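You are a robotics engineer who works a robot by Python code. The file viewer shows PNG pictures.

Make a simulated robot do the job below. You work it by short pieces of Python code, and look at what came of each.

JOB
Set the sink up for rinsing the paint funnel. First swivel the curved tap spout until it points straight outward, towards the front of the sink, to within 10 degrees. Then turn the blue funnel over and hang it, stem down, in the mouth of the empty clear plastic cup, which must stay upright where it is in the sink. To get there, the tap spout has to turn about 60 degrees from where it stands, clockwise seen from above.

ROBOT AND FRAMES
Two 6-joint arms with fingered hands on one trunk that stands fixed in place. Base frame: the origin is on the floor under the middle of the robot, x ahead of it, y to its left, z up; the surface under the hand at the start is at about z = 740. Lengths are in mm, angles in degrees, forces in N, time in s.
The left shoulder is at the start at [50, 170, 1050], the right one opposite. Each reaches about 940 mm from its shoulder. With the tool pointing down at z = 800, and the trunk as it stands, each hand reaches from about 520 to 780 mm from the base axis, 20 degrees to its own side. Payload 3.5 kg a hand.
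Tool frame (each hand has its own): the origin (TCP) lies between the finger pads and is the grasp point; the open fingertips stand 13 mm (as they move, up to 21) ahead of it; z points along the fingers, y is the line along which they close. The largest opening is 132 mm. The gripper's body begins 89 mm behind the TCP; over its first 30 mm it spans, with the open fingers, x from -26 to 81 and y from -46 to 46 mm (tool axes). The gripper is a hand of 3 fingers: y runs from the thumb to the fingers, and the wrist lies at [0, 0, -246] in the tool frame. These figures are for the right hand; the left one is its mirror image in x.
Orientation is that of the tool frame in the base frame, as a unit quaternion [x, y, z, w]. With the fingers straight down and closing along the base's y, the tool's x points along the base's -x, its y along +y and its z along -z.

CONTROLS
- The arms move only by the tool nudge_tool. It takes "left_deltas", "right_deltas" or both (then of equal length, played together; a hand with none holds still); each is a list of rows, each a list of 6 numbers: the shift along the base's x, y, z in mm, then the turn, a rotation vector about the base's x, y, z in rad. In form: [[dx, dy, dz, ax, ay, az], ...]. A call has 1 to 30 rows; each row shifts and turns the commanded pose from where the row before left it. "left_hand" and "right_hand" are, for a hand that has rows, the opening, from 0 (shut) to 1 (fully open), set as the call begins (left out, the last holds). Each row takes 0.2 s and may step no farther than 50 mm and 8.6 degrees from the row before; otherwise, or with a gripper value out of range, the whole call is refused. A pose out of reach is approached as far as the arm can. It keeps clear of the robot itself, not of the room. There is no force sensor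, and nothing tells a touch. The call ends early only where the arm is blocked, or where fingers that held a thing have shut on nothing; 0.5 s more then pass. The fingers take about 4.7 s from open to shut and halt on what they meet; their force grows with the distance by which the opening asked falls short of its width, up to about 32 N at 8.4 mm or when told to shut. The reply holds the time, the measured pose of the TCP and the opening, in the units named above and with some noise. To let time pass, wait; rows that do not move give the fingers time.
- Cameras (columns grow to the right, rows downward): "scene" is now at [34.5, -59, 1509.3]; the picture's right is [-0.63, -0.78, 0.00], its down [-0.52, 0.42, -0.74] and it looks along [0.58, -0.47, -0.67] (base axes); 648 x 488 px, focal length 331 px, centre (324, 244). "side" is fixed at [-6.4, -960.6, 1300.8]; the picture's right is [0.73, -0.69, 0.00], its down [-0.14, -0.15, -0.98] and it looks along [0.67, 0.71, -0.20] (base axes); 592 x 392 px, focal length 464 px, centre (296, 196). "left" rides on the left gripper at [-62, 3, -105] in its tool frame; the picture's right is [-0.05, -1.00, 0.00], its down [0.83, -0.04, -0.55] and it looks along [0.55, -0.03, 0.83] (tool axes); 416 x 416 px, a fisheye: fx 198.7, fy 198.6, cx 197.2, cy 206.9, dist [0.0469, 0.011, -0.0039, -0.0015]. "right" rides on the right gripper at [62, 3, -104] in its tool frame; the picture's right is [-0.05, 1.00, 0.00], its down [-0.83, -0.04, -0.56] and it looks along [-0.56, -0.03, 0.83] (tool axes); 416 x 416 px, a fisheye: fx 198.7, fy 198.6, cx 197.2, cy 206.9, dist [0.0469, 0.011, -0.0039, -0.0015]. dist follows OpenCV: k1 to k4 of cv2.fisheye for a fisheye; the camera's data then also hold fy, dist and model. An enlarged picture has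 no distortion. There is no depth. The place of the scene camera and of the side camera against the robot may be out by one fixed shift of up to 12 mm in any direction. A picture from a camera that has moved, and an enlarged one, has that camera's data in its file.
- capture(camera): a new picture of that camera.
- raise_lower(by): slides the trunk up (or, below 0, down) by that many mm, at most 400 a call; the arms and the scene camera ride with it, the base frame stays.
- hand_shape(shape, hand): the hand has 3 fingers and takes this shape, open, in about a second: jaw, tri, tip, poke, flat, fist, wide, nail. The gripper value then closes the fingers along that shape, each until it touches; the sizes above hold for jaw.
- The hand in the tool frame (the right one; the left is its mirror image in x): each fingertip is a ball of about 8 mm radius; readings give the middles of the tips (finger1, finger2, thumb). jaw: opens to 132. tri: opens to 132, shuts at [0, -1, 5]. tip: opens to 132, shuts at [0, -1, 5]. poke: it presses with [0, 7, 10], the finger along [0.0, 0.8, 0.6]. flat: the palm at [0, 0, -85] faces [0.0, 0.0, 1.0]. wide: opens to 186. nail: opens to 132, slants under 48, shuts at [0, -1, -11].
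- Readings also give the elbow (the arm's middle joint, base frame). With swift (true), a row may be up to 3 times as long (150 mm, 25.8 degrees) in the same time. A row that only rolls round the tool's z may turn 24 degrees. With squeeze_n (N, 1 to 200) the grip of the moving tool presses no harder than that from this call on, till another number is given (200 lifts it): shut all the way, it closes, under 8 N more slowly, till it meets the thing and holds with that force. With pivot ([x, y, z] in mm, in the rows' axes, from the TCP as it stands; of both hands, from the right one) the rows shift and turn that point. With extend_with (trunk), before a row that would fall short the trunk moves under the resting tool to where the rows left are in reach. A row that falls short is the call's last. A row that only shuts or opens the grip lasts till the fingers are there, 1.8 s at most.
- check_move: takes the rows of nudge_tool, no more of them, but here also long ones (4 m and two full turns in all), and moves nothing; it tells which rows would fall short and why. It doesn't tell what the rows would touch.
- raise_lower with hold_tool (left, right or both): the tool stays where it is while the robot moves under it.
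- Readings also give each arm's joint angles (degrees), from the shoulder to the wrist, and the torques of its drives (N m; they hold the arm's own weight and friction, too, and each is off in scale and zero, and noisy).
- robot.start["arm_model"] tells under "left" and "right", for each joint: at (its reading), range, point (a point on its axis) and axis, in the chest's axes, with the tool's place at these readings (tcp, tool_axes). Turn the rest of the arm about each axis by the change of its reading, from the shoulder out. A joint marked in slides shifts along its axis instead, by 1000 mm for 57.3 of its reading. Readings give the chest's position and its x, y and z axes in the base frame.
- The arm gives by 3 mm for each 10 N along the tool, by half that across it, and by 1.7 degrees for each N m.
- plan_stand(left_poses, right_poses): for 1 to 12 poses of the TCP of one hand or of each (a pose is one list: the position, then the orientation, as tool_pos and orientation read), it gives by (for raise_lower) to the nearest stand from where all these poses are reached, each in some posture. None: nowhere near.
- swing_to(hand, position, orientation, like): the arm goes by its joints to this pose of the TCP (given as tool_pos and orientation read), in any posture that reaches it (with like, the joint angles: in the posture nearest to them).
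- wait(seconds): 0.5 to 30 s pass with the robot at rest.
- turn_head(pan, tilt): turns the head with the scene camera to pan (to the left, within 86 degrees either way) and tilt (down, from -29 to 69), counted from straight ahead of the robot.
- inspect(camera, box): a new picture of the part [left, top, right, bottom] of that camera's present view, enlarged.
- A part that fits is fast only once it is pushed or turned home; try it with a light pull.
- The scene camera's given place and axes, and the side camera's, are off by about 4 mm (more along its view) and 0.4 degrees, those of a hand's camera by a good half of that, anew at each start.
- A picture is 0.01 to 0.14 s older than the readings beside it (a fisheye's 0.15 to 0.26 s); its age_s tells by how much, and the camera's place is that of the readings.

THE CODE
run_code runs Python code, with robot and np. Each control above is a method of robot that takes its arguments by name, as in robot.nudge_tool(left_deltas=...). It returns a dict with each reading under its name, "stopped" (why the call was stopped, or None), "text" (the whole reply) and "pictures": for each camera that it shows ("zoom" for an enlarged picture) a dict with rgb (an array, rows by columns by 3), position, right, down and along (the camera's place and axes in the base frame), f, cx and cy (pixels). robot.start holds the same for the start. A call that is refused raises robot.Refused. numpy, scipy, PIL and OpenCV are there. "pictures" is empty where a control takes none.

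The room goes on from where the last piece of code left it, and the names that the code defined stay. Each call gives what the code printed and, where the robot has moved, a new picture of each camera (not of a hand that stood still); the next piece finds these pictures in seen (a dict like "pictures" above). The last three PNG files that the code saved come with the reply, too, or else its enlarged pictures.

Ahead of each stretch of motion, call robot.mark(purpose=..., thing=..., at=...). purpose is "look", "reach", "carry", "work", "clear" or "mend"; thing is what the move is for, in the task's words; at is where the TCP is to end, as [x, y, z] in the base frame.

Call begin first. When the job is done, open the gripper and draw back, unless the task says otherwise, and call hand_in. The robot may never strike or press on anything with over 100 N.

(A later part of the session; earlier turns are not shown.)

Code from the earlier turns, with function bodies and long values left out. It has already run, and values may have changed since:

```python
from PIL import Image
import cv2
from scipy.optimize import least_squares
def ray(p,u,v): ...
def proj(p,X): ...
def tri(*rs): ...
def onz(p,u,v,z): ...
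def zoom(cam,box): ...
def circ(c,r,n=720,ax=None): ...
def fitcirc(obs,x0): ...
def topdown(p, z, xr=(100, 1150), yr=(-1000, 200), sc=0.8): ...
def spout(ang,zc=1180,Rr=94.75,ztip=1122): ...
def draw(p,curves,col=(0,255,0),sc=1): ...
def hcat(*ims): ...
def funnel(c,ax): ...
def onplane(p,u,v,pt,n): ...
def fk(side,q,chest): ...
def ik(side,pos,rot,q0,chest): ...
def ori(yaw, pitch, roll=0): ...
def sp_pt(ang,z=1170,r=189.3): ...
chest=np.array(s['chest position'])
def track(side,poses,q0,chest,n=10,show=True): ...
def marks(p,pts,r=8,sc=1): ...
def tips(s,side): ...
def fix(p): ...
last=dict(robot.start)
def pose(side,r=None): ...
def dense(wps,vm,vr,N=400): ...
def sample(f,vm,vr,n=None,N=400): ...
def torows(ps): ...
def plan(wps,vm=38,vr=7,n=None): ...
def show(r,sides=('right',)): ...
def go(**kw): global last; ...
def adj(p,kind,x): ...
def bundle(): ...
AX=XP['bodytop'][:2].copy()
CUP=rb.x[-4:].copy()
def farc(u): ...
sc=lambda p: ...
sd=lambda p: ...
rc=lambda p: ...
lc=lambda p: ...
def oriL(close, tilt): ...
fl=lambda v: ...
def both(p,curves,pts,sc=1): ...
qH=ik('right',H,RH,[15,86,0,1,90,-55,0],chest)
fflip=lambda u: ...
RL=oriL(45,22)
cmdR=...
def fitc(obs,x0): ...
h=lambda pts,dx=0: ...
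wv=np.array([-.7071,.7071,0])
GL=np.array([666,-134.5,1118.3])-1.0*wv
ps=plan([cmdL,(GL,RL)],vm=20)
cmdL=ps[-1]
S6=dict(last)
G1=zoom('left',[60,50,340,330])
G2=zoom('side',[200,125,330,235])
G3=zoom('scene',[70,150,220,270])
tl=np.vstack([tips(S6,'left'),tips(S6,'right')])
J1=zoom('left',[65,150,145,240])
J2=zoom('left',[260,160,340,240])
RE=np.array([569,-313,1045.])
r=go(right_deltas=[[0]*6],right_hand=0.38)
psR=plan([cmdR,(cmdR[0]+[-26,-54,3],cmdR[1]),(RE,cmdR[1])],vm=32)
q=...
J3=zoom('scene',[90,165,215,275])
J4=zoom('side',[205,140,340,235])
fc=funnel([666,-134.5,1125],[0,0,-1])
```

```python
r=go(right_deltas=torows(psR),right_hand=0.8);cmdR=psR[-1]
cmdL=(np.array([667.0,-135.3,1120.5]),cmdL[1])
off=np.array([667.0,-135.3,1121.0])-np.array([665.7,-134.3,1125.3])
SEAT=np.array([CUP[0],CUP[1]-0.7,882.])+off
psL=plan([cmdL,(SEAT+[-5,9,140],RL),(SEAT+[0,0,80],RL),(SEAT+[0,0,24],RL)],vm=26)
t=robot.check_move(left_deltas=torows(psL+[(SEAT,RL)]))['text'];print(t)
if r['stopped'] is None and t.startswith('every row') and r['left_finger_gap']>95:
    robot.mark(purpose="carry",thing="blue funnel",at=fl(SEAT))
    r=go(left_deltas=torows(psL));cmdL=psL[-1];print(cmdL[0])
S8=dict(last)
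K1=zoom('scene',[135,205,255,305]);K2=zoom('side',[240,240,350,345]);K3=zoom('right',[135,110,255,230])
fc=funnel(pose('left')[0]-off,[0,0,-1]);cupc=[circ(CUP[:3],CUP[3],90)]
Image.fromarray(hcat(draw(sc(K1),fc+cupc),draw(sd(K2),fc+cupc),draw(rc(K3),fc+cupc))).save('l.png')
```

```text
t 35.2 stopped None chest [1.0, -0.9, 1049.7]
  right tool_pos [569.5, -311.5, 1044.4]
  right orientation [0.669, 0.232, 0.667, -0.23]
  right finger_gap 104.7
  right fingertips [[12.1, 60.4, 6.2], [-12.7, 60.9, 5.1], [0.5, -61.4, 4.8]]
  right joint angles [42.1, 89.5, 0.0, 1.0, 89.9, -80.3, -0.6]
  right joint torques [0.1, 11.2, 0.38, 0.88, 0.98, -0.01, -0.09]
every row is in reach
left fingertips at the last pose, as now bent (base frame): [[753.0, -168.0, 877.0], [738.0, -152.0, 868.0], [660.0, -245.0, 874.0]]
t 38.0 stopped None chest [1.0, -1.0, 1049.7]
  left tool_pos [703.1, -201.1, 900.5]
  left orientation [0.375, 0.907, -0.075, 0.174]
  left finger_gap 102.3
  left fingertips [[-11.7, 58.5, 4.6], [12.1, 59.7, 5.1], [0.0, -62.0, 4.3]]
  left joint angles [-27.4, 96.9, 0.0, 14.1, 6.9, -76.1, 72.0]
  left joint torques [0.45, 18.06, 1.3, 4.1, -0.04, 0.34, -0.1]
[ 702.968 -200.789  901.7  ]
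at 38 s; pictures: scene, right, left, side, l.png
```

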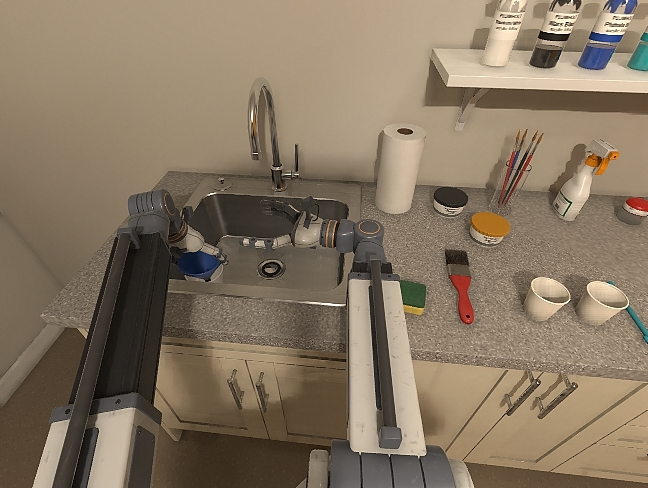

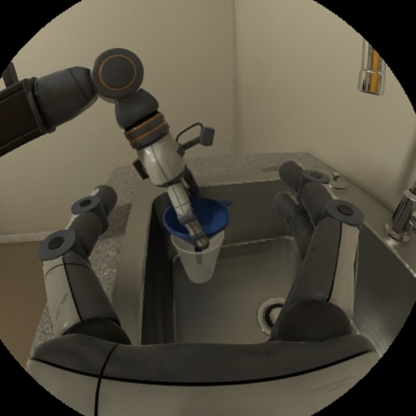

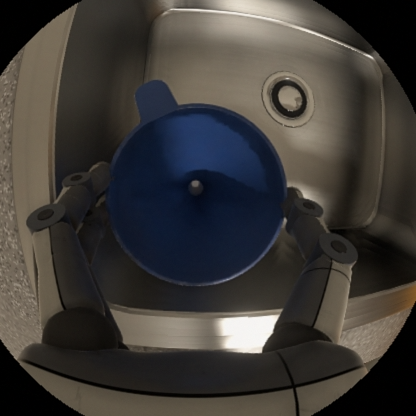

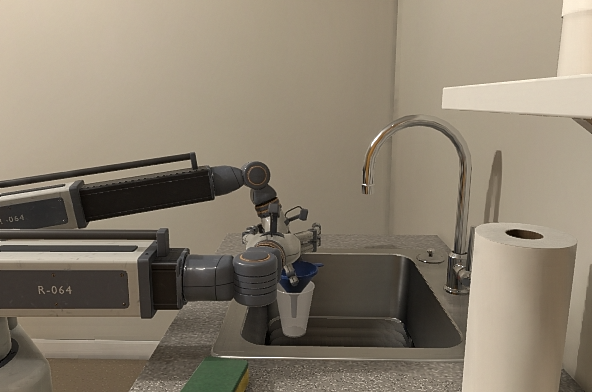

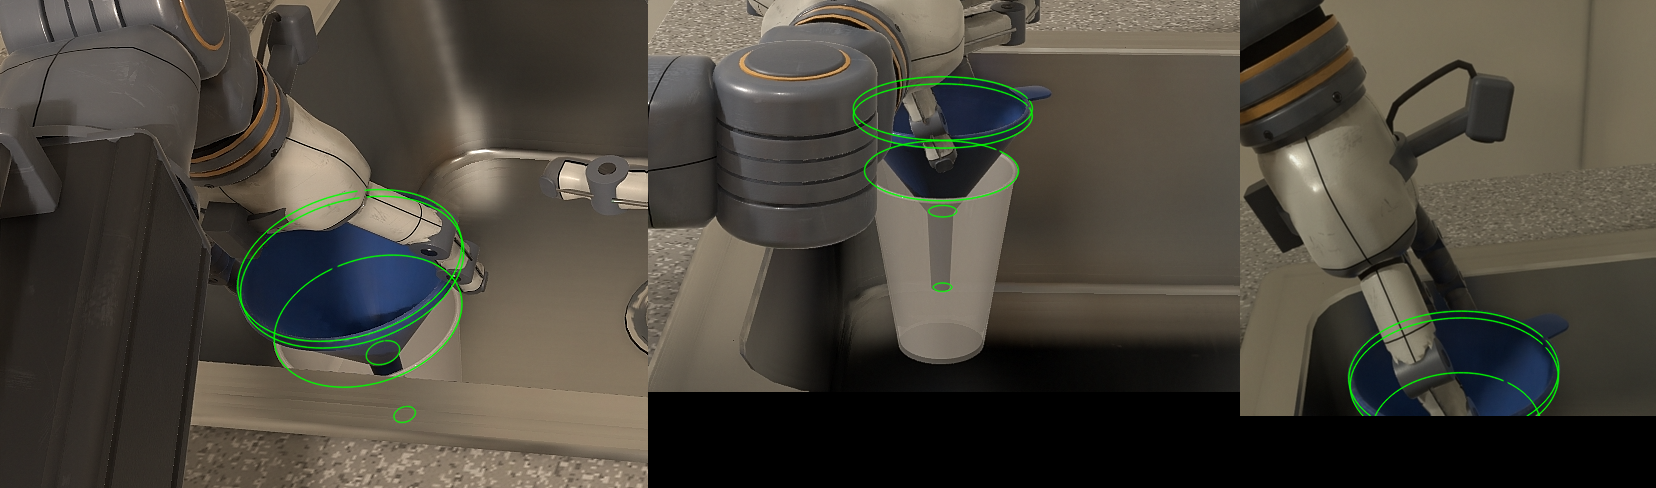

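```python
K3=zoom('right',[150,190,250,290]);K2=zoom('side',[255,255,345,340]);K1=zoom('scene',[165,235,245,295])
Image.fromarray(hcat(cv2.resize(K3['rgb'],None,fx=2,fy=2,interpolation=cv2.INTER_CUBIC),draw(rc(K3),fc+cupc,sc=2))).save('m1.png')
Image.fromarray(hcat(K2['rgb'],draw(sc(K1),fc[:1]+cupc),K1['rgb'])).save('m2.png')
```

```text
at 38 s; pictures: m1.png, m2.png
```

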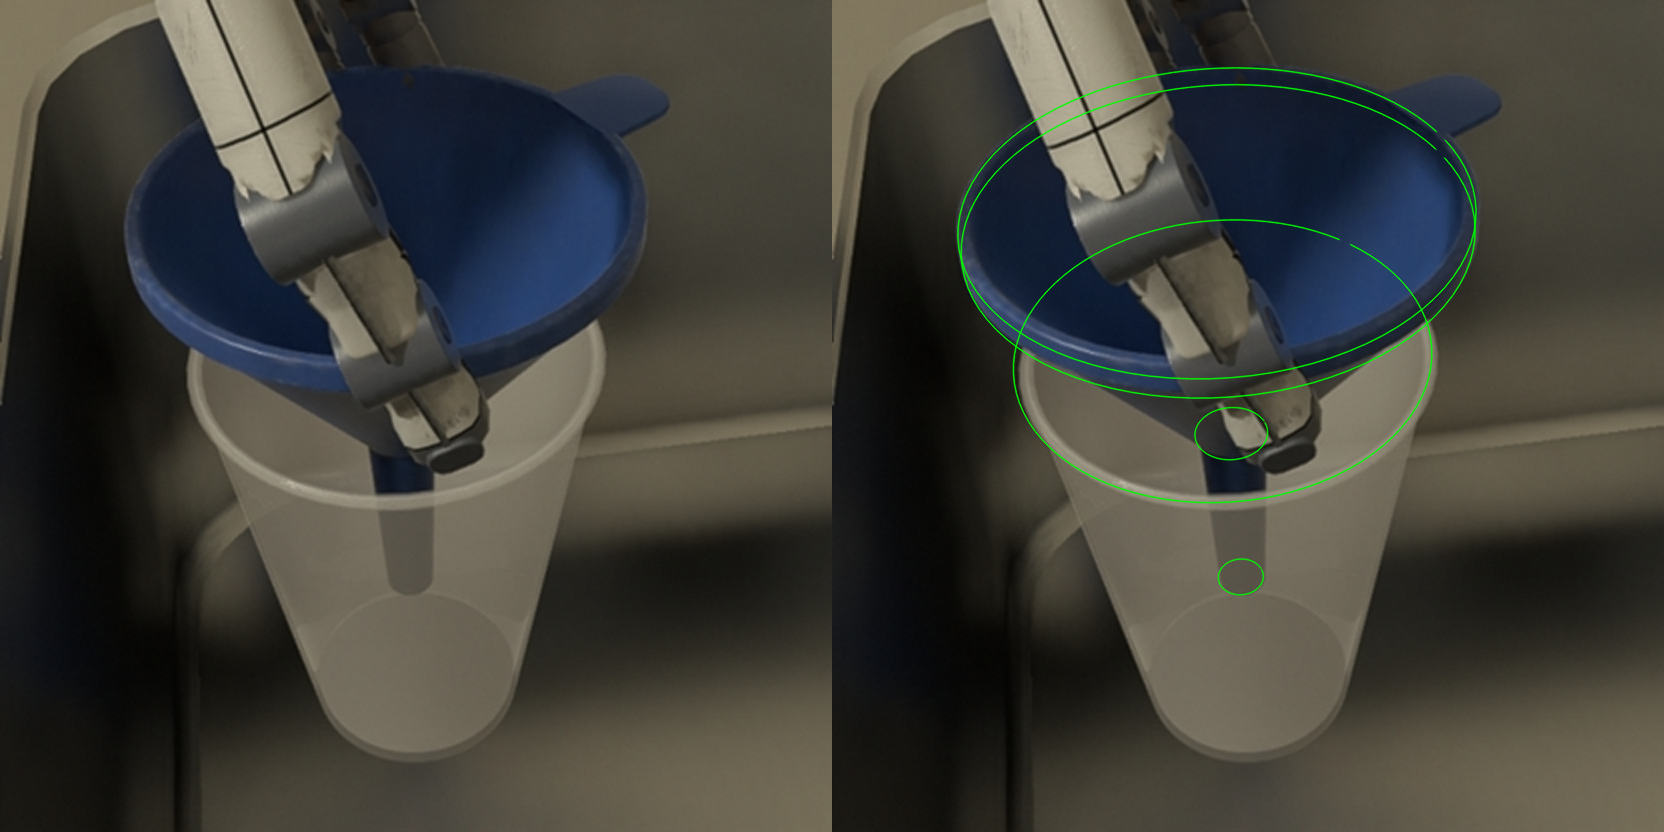

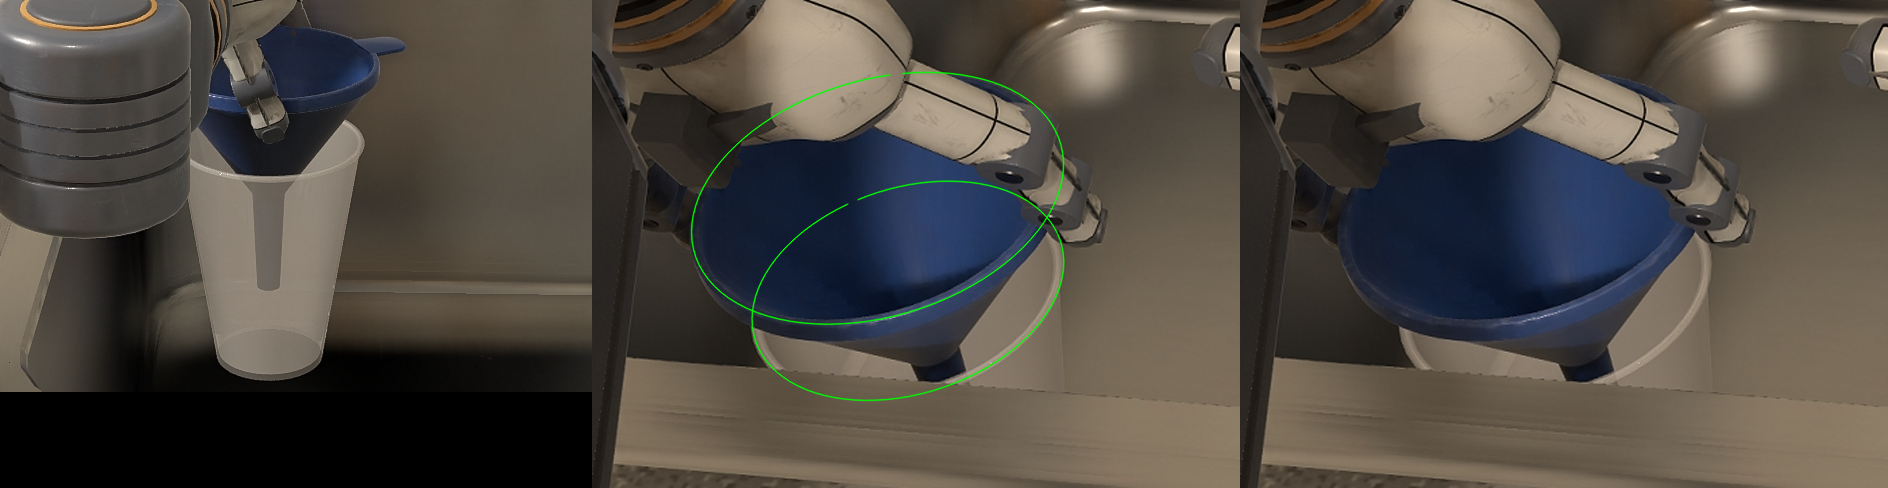

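```python
ps=plan([cmdL,(cmdL[0]+[0.3,-0.6,-23.5],RL)],vm=7)
r=go(left_deltas=torows(ps));cmdL=ps[-1]
K3=zoom('right',[150,195,250,295]);K2=zoom('side',[255,255,345,340]);K1=zoom('scene',[165,235,245,295])
Image.fromarray(hcat(K3['rgb'],draw(rc(K3),cupc),K2['rgb'],K1['rgb'])).save('n1.png')
```

```text
t 39.7 stopped None chest [1.1, -1.0, 1049.6]
  left tool_pos [702.2, -200.8, 878.4]
  left orientation [0.375, 0.908, -0.074, 0.173]
  left finger_gap 100.6
  left fingertips [[-11.7, 58.5, 4.6], [12.0, 54.8, 6.4], [-0.2, -60.7, 4.3]]
  left joint angles [-27.4, 94.9, 0.0, 14.0, 7.0, -74.1, 71.8]
  left joint torques [0.29, 16.0, 1.19, 2.96, -0.03, 0.14, -0.08]
at 40 s; pictures: scene, left, side
```

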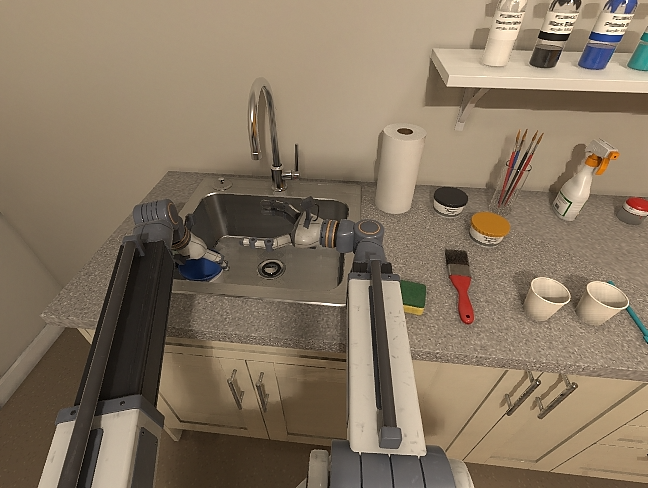

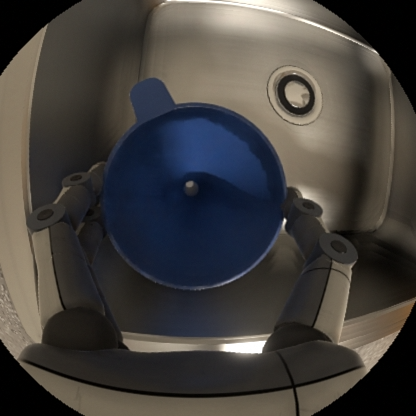

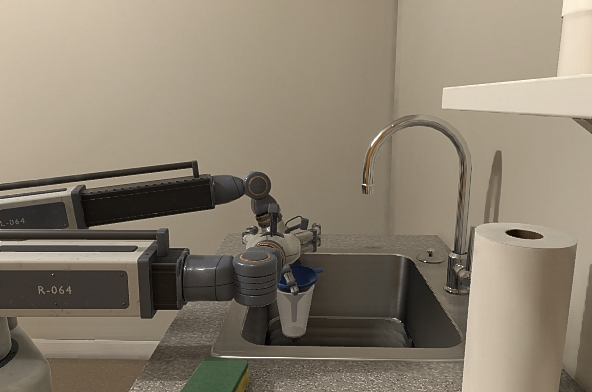

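View /workdir/runs/start0/n1.png

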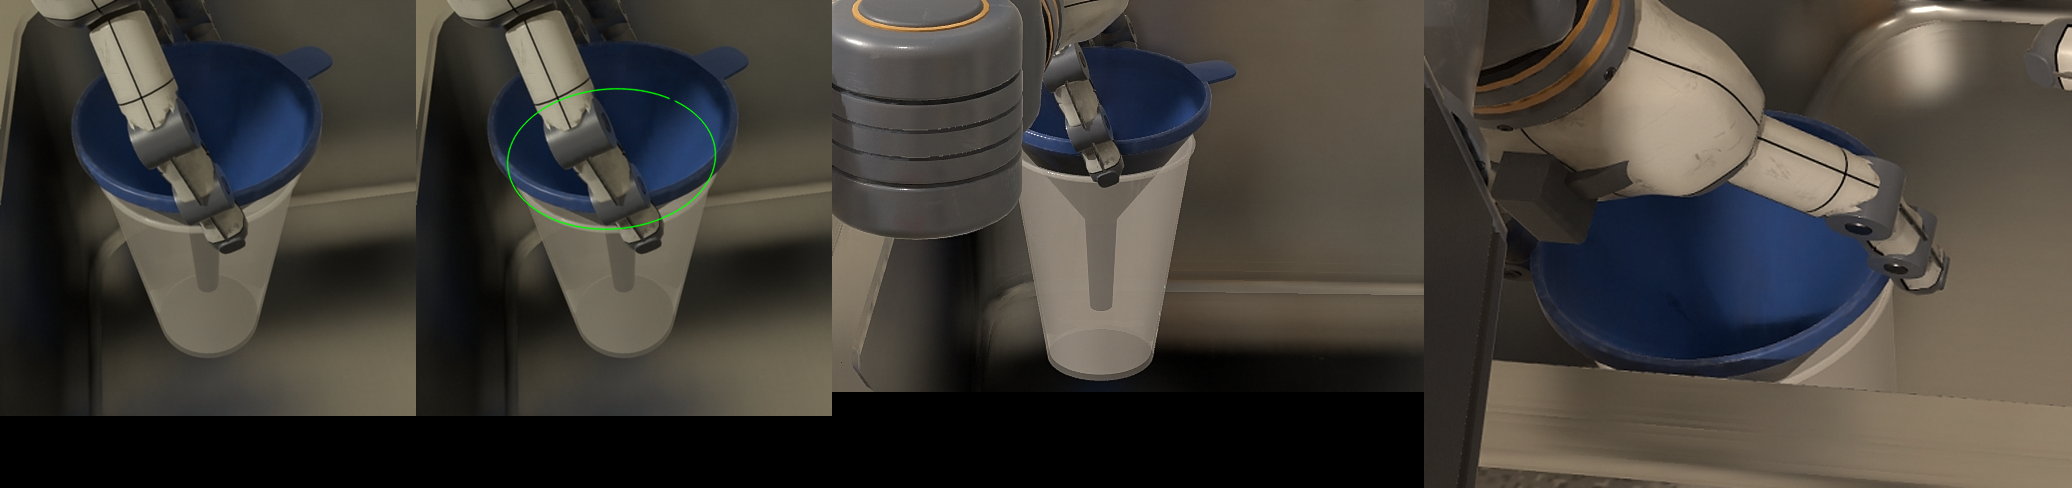

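```python
LE=np.array([655,-120,1070.])
robot.mark(purpose="clear",thing="blue funnel",at=fl(LE))
r=go(left_deltas=[[0]*6],left_hand=0.95)
K3=zoom('right',[150,195,250,295]);K2=zoom('side',[255,255,345,340]);K1=zoom('scene',[165,235,245,295]);K4=zoom('left',[20,110,180,270])
Image.fromarray(hcat(draw(rc(K3),cupc),K2['rgb'],K1['rgb'],K4['rgb'])).save('o1.png')
import time;time.sleep(0.1)
```

```text
t 41.0 stopped None chest [1.0, -1.0, 1049.7]
  left tool_pos [702.3, -200.8, 878.5]
  left orientation [0.375, 0.907, -0.075, 0.174]
  left finger_gap 124.4
  left fingertips [[-12.6, 71.7, 5.0], [12.0, 70.9, 4.9], [-0.2, -72.0, 4.0]]
  left joint angles [-27.4, 94.9, 0.0, 14.0, 7.0, -74.1, 71.8]
  left joint torques [0.35, 17.29, 1.28, 2.27, -0.06, 0.24, -0.06]
at 41 s; pictures: scene, left, side
```

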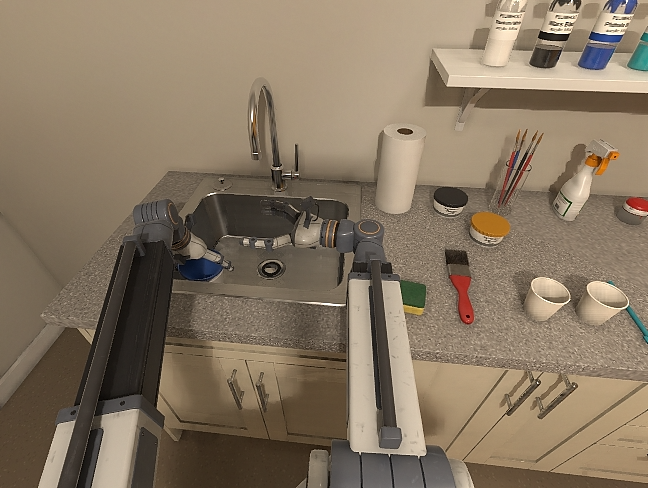

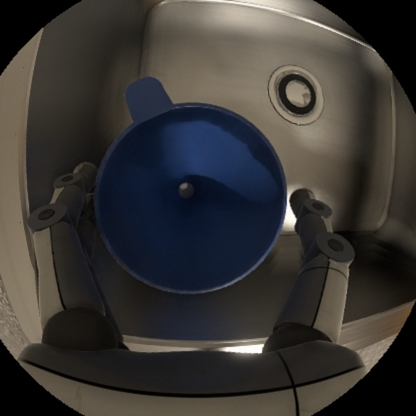

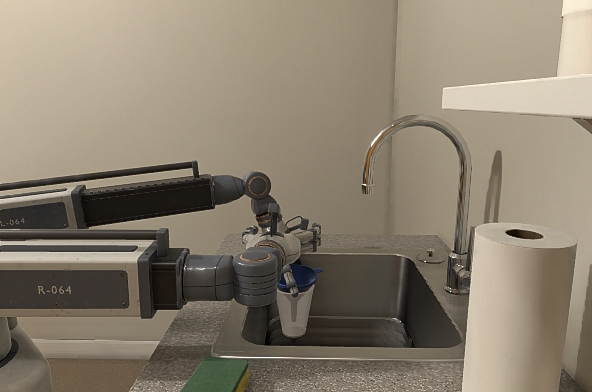

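View /workdir/runs/start0/o1.png

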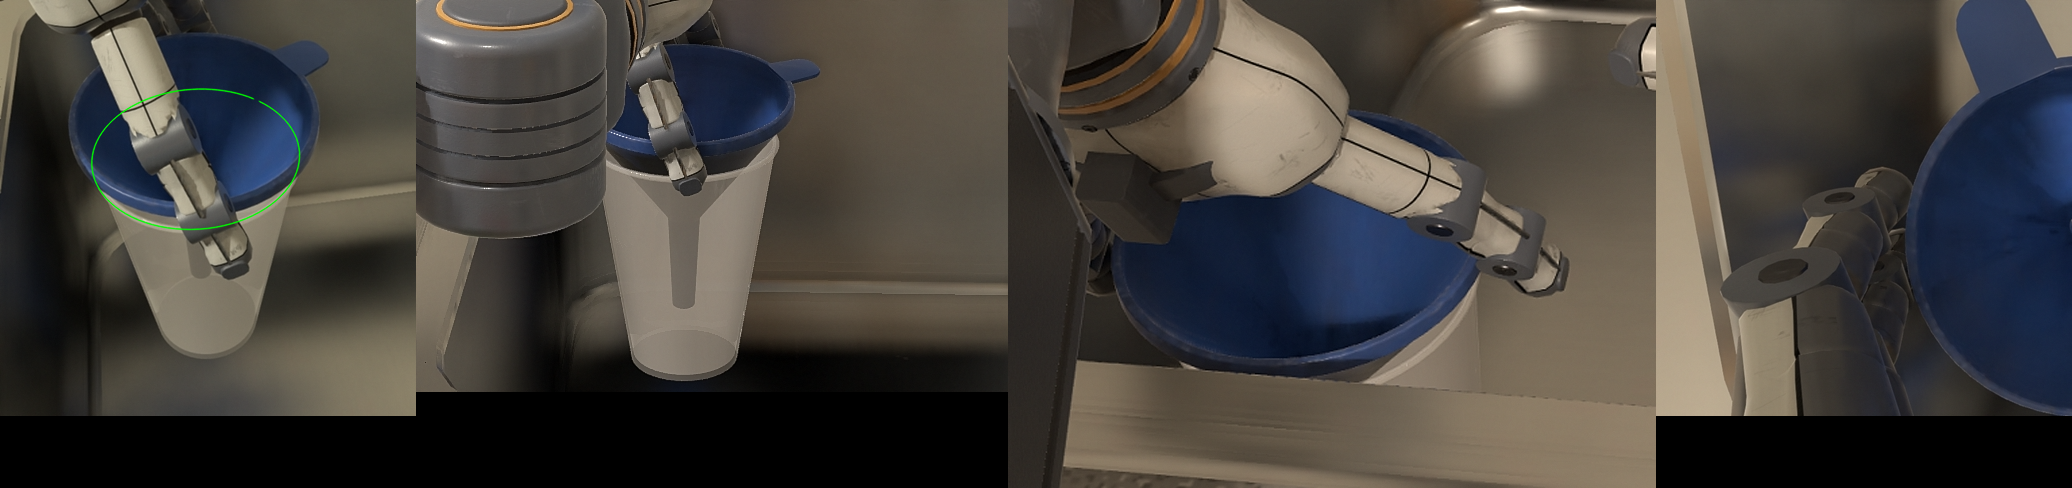

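```python
p=robot.capture(camera='left')['pictures']['left'];im=p['rgb'].astype(int)
m=((im[...,2]-im[...,0])>10).astype(np.uint8)
cs,_=cv2.findContours(m,cv2.RETR_EXTERNAL,cv2.CHAIN_APPROX_NONE);c=max(cs,key=cv2.contourArea)[:,0]
pl=lc(p);rays=[ray(pl,float(u),float(v)) for u,v in c[::4]]
def f(x): return [np.linalg.norm((o+d*(x[2]-o[2])/d[2])[:2]-x[:2])-57.9 for o,d in rays]
rr=least_squares(f,[702,-199,885],loss='cauchy');print(rr.x)
Tl,Rl=pose('left');print('in tool',Rl.inv().apply(rr.x-Tl))
for t_ in tips(last,'left'): print(t_,np.linalg.norm(t_[:2]-rr.x[:2])-8-57.7)
p=G1  # earlier grip picture, for reference
im=p['rgb'].astype(int);m=((im[...,2]-im[...,0])>10).astype(np.uint8)
cs,_=cv2.findContours(m,cv2.RETR_EXTERNAL,cv2.CHAIN_APPROX_NONE);c=max(cs,key=cv2.contourArea)[:,0]
rays=[ray(lc(p),float(u),float(v)) for u,v in c[::4]]
print(least_squares(f,[666,-134,1125],loss='cauchy').x)
```

```text
[ 702.782 -196.149  887.561]
in tool [-0.645  3.58  -9.525]
[ 762.575 -159.673  878.151] 4.340627917233903
[ 745.799 -144.106  869.092] 1.819421857390239
[ 652.571 -252.921  875.262] 10.090434089517359
[ 664.625 -134.08  1124.16 ]
at 41 s; pictures: none, as the robot has not moved
```

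```python
p0=cmdL[0]
P=[p0,p0+[1.7,1.7,3],p0+[2,2,12],p0+[2,2,28],p0+[0,4,52],p0+[-5,10,84],p0+[-15,24,118],p0+[-29,46,150],p0+[-41,68,178],LE]
ps=[(x,RL) for x in P]
t=robot.check_move(left_deltas=torows(ps))['text'];print(t)
if t.startswith('every row'):
    r=go(left_deltas=torows(ps));cmdL=ps[-1]
K3=zoom('right',[150,195,250,295]);K2=zoom('side',[255,255,345,340]);K1=zoom('scene',[150,60,370,310])
```

```text
every row is in reach
left fingertips at the last pose, as now bent (base frame): [[714.0, -79.0, 1069.0], [698.0, -63.0, 1060.0], [605.0, -172.0, 1066.0]]
t 43.2 stopped None chest [0.9, -0.8, 1049.7]
  left tool_pos [653.6, -122.1, 1069.9]
  left orientation [0.375, 0.907, -0.075, 0.175]
  left finger_gap 124.5
  left fingertips [[-12.6, 71.7, 5.0], [12.0, 70.9, 4.9], [-0.2, -72.0, 4.0]]
  left joint angles [-22.7, 113.1, 0.0, 12.3, 8.4, -92.6, 69.6]
  left joint torques [0.64, 15.04, 0.81, 10.44, -0.07, 0.21, -0.06]
at 43 s; pictures: scene, left, side, 109_zoom.png, 110_zoom.png, 111_zoom.png
```

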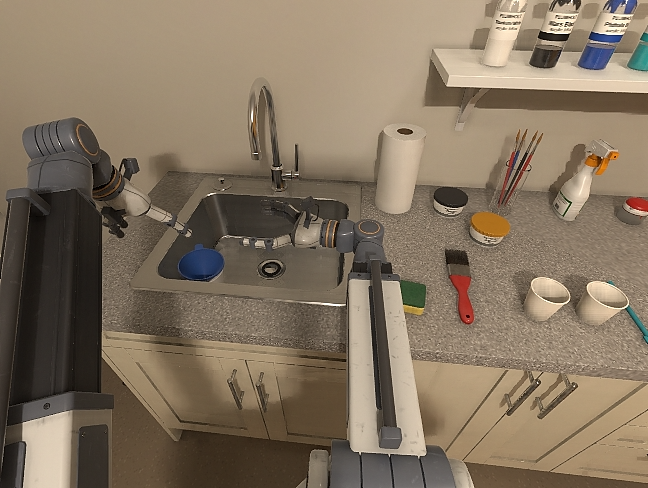

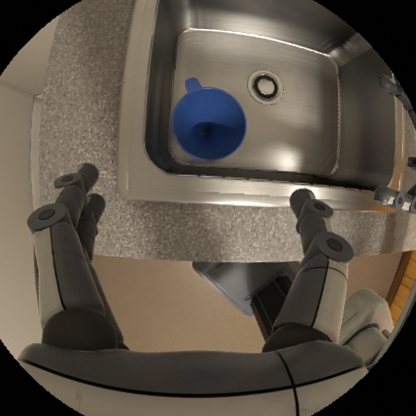

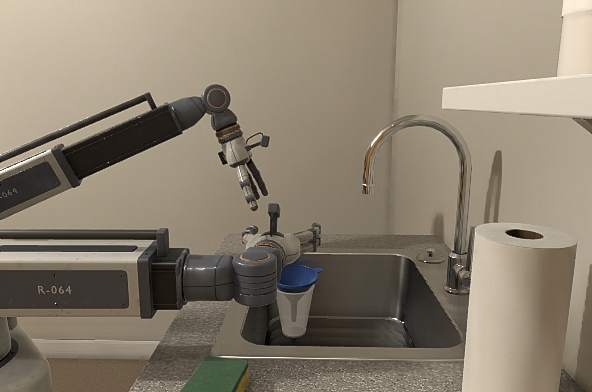

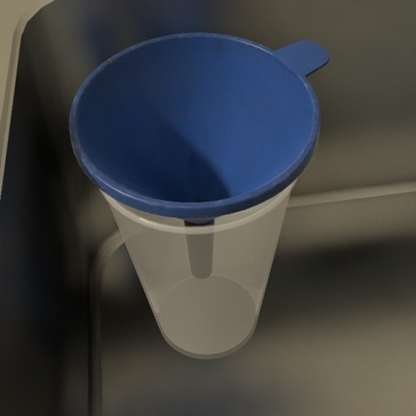

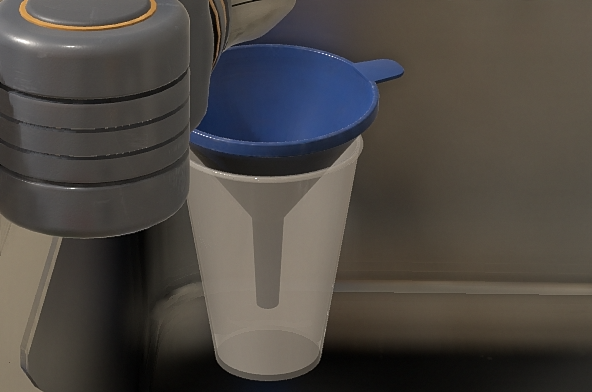

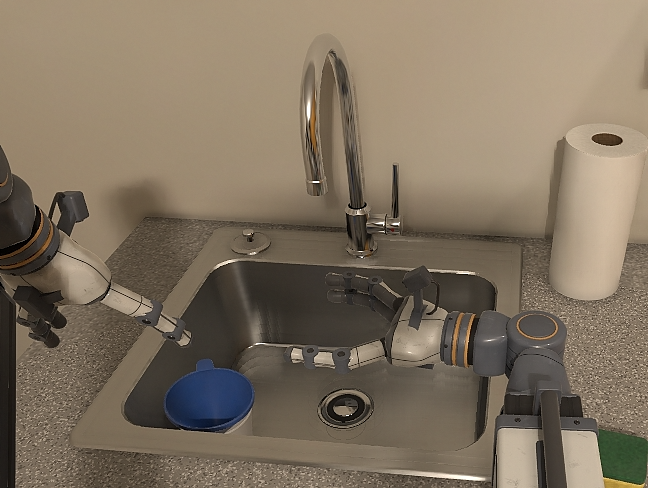

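```python
C1=zoom('scene',[200,60,320,200]);C2=zoom('side',[350,100,490,240])
X,e=tri(ray(sc(K1),316,178),ray(sd(C2),152,236))
d=X[:2]-AX;print(X,e,np.degrees(np.arctan2(d[1],d[0])),np.linalg.norm(d))
tc=[spout(a,1168,94.75,1117) for a in (125,135,145)]
Image.fromarray(hcat(draw(sc(C1),tc),draw(sd(C2),tc[1:2]))).save('p1.png');time.sleep(1)
```

```text
[ 709.782 -405.266 1134.781] [np.float64(0.17735848385429975), np.float64(0.17735848385429193)] 135.11774086260107 187.82449503874025
at 43 s; pictures: p1.png
```

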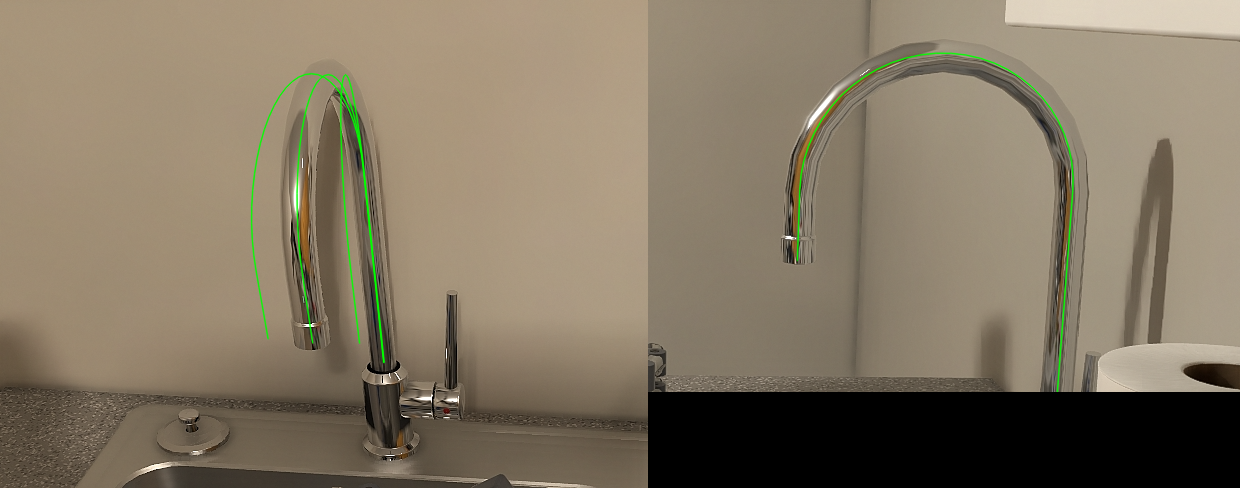

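Request:
hand_in()

```text
Handed in.
```

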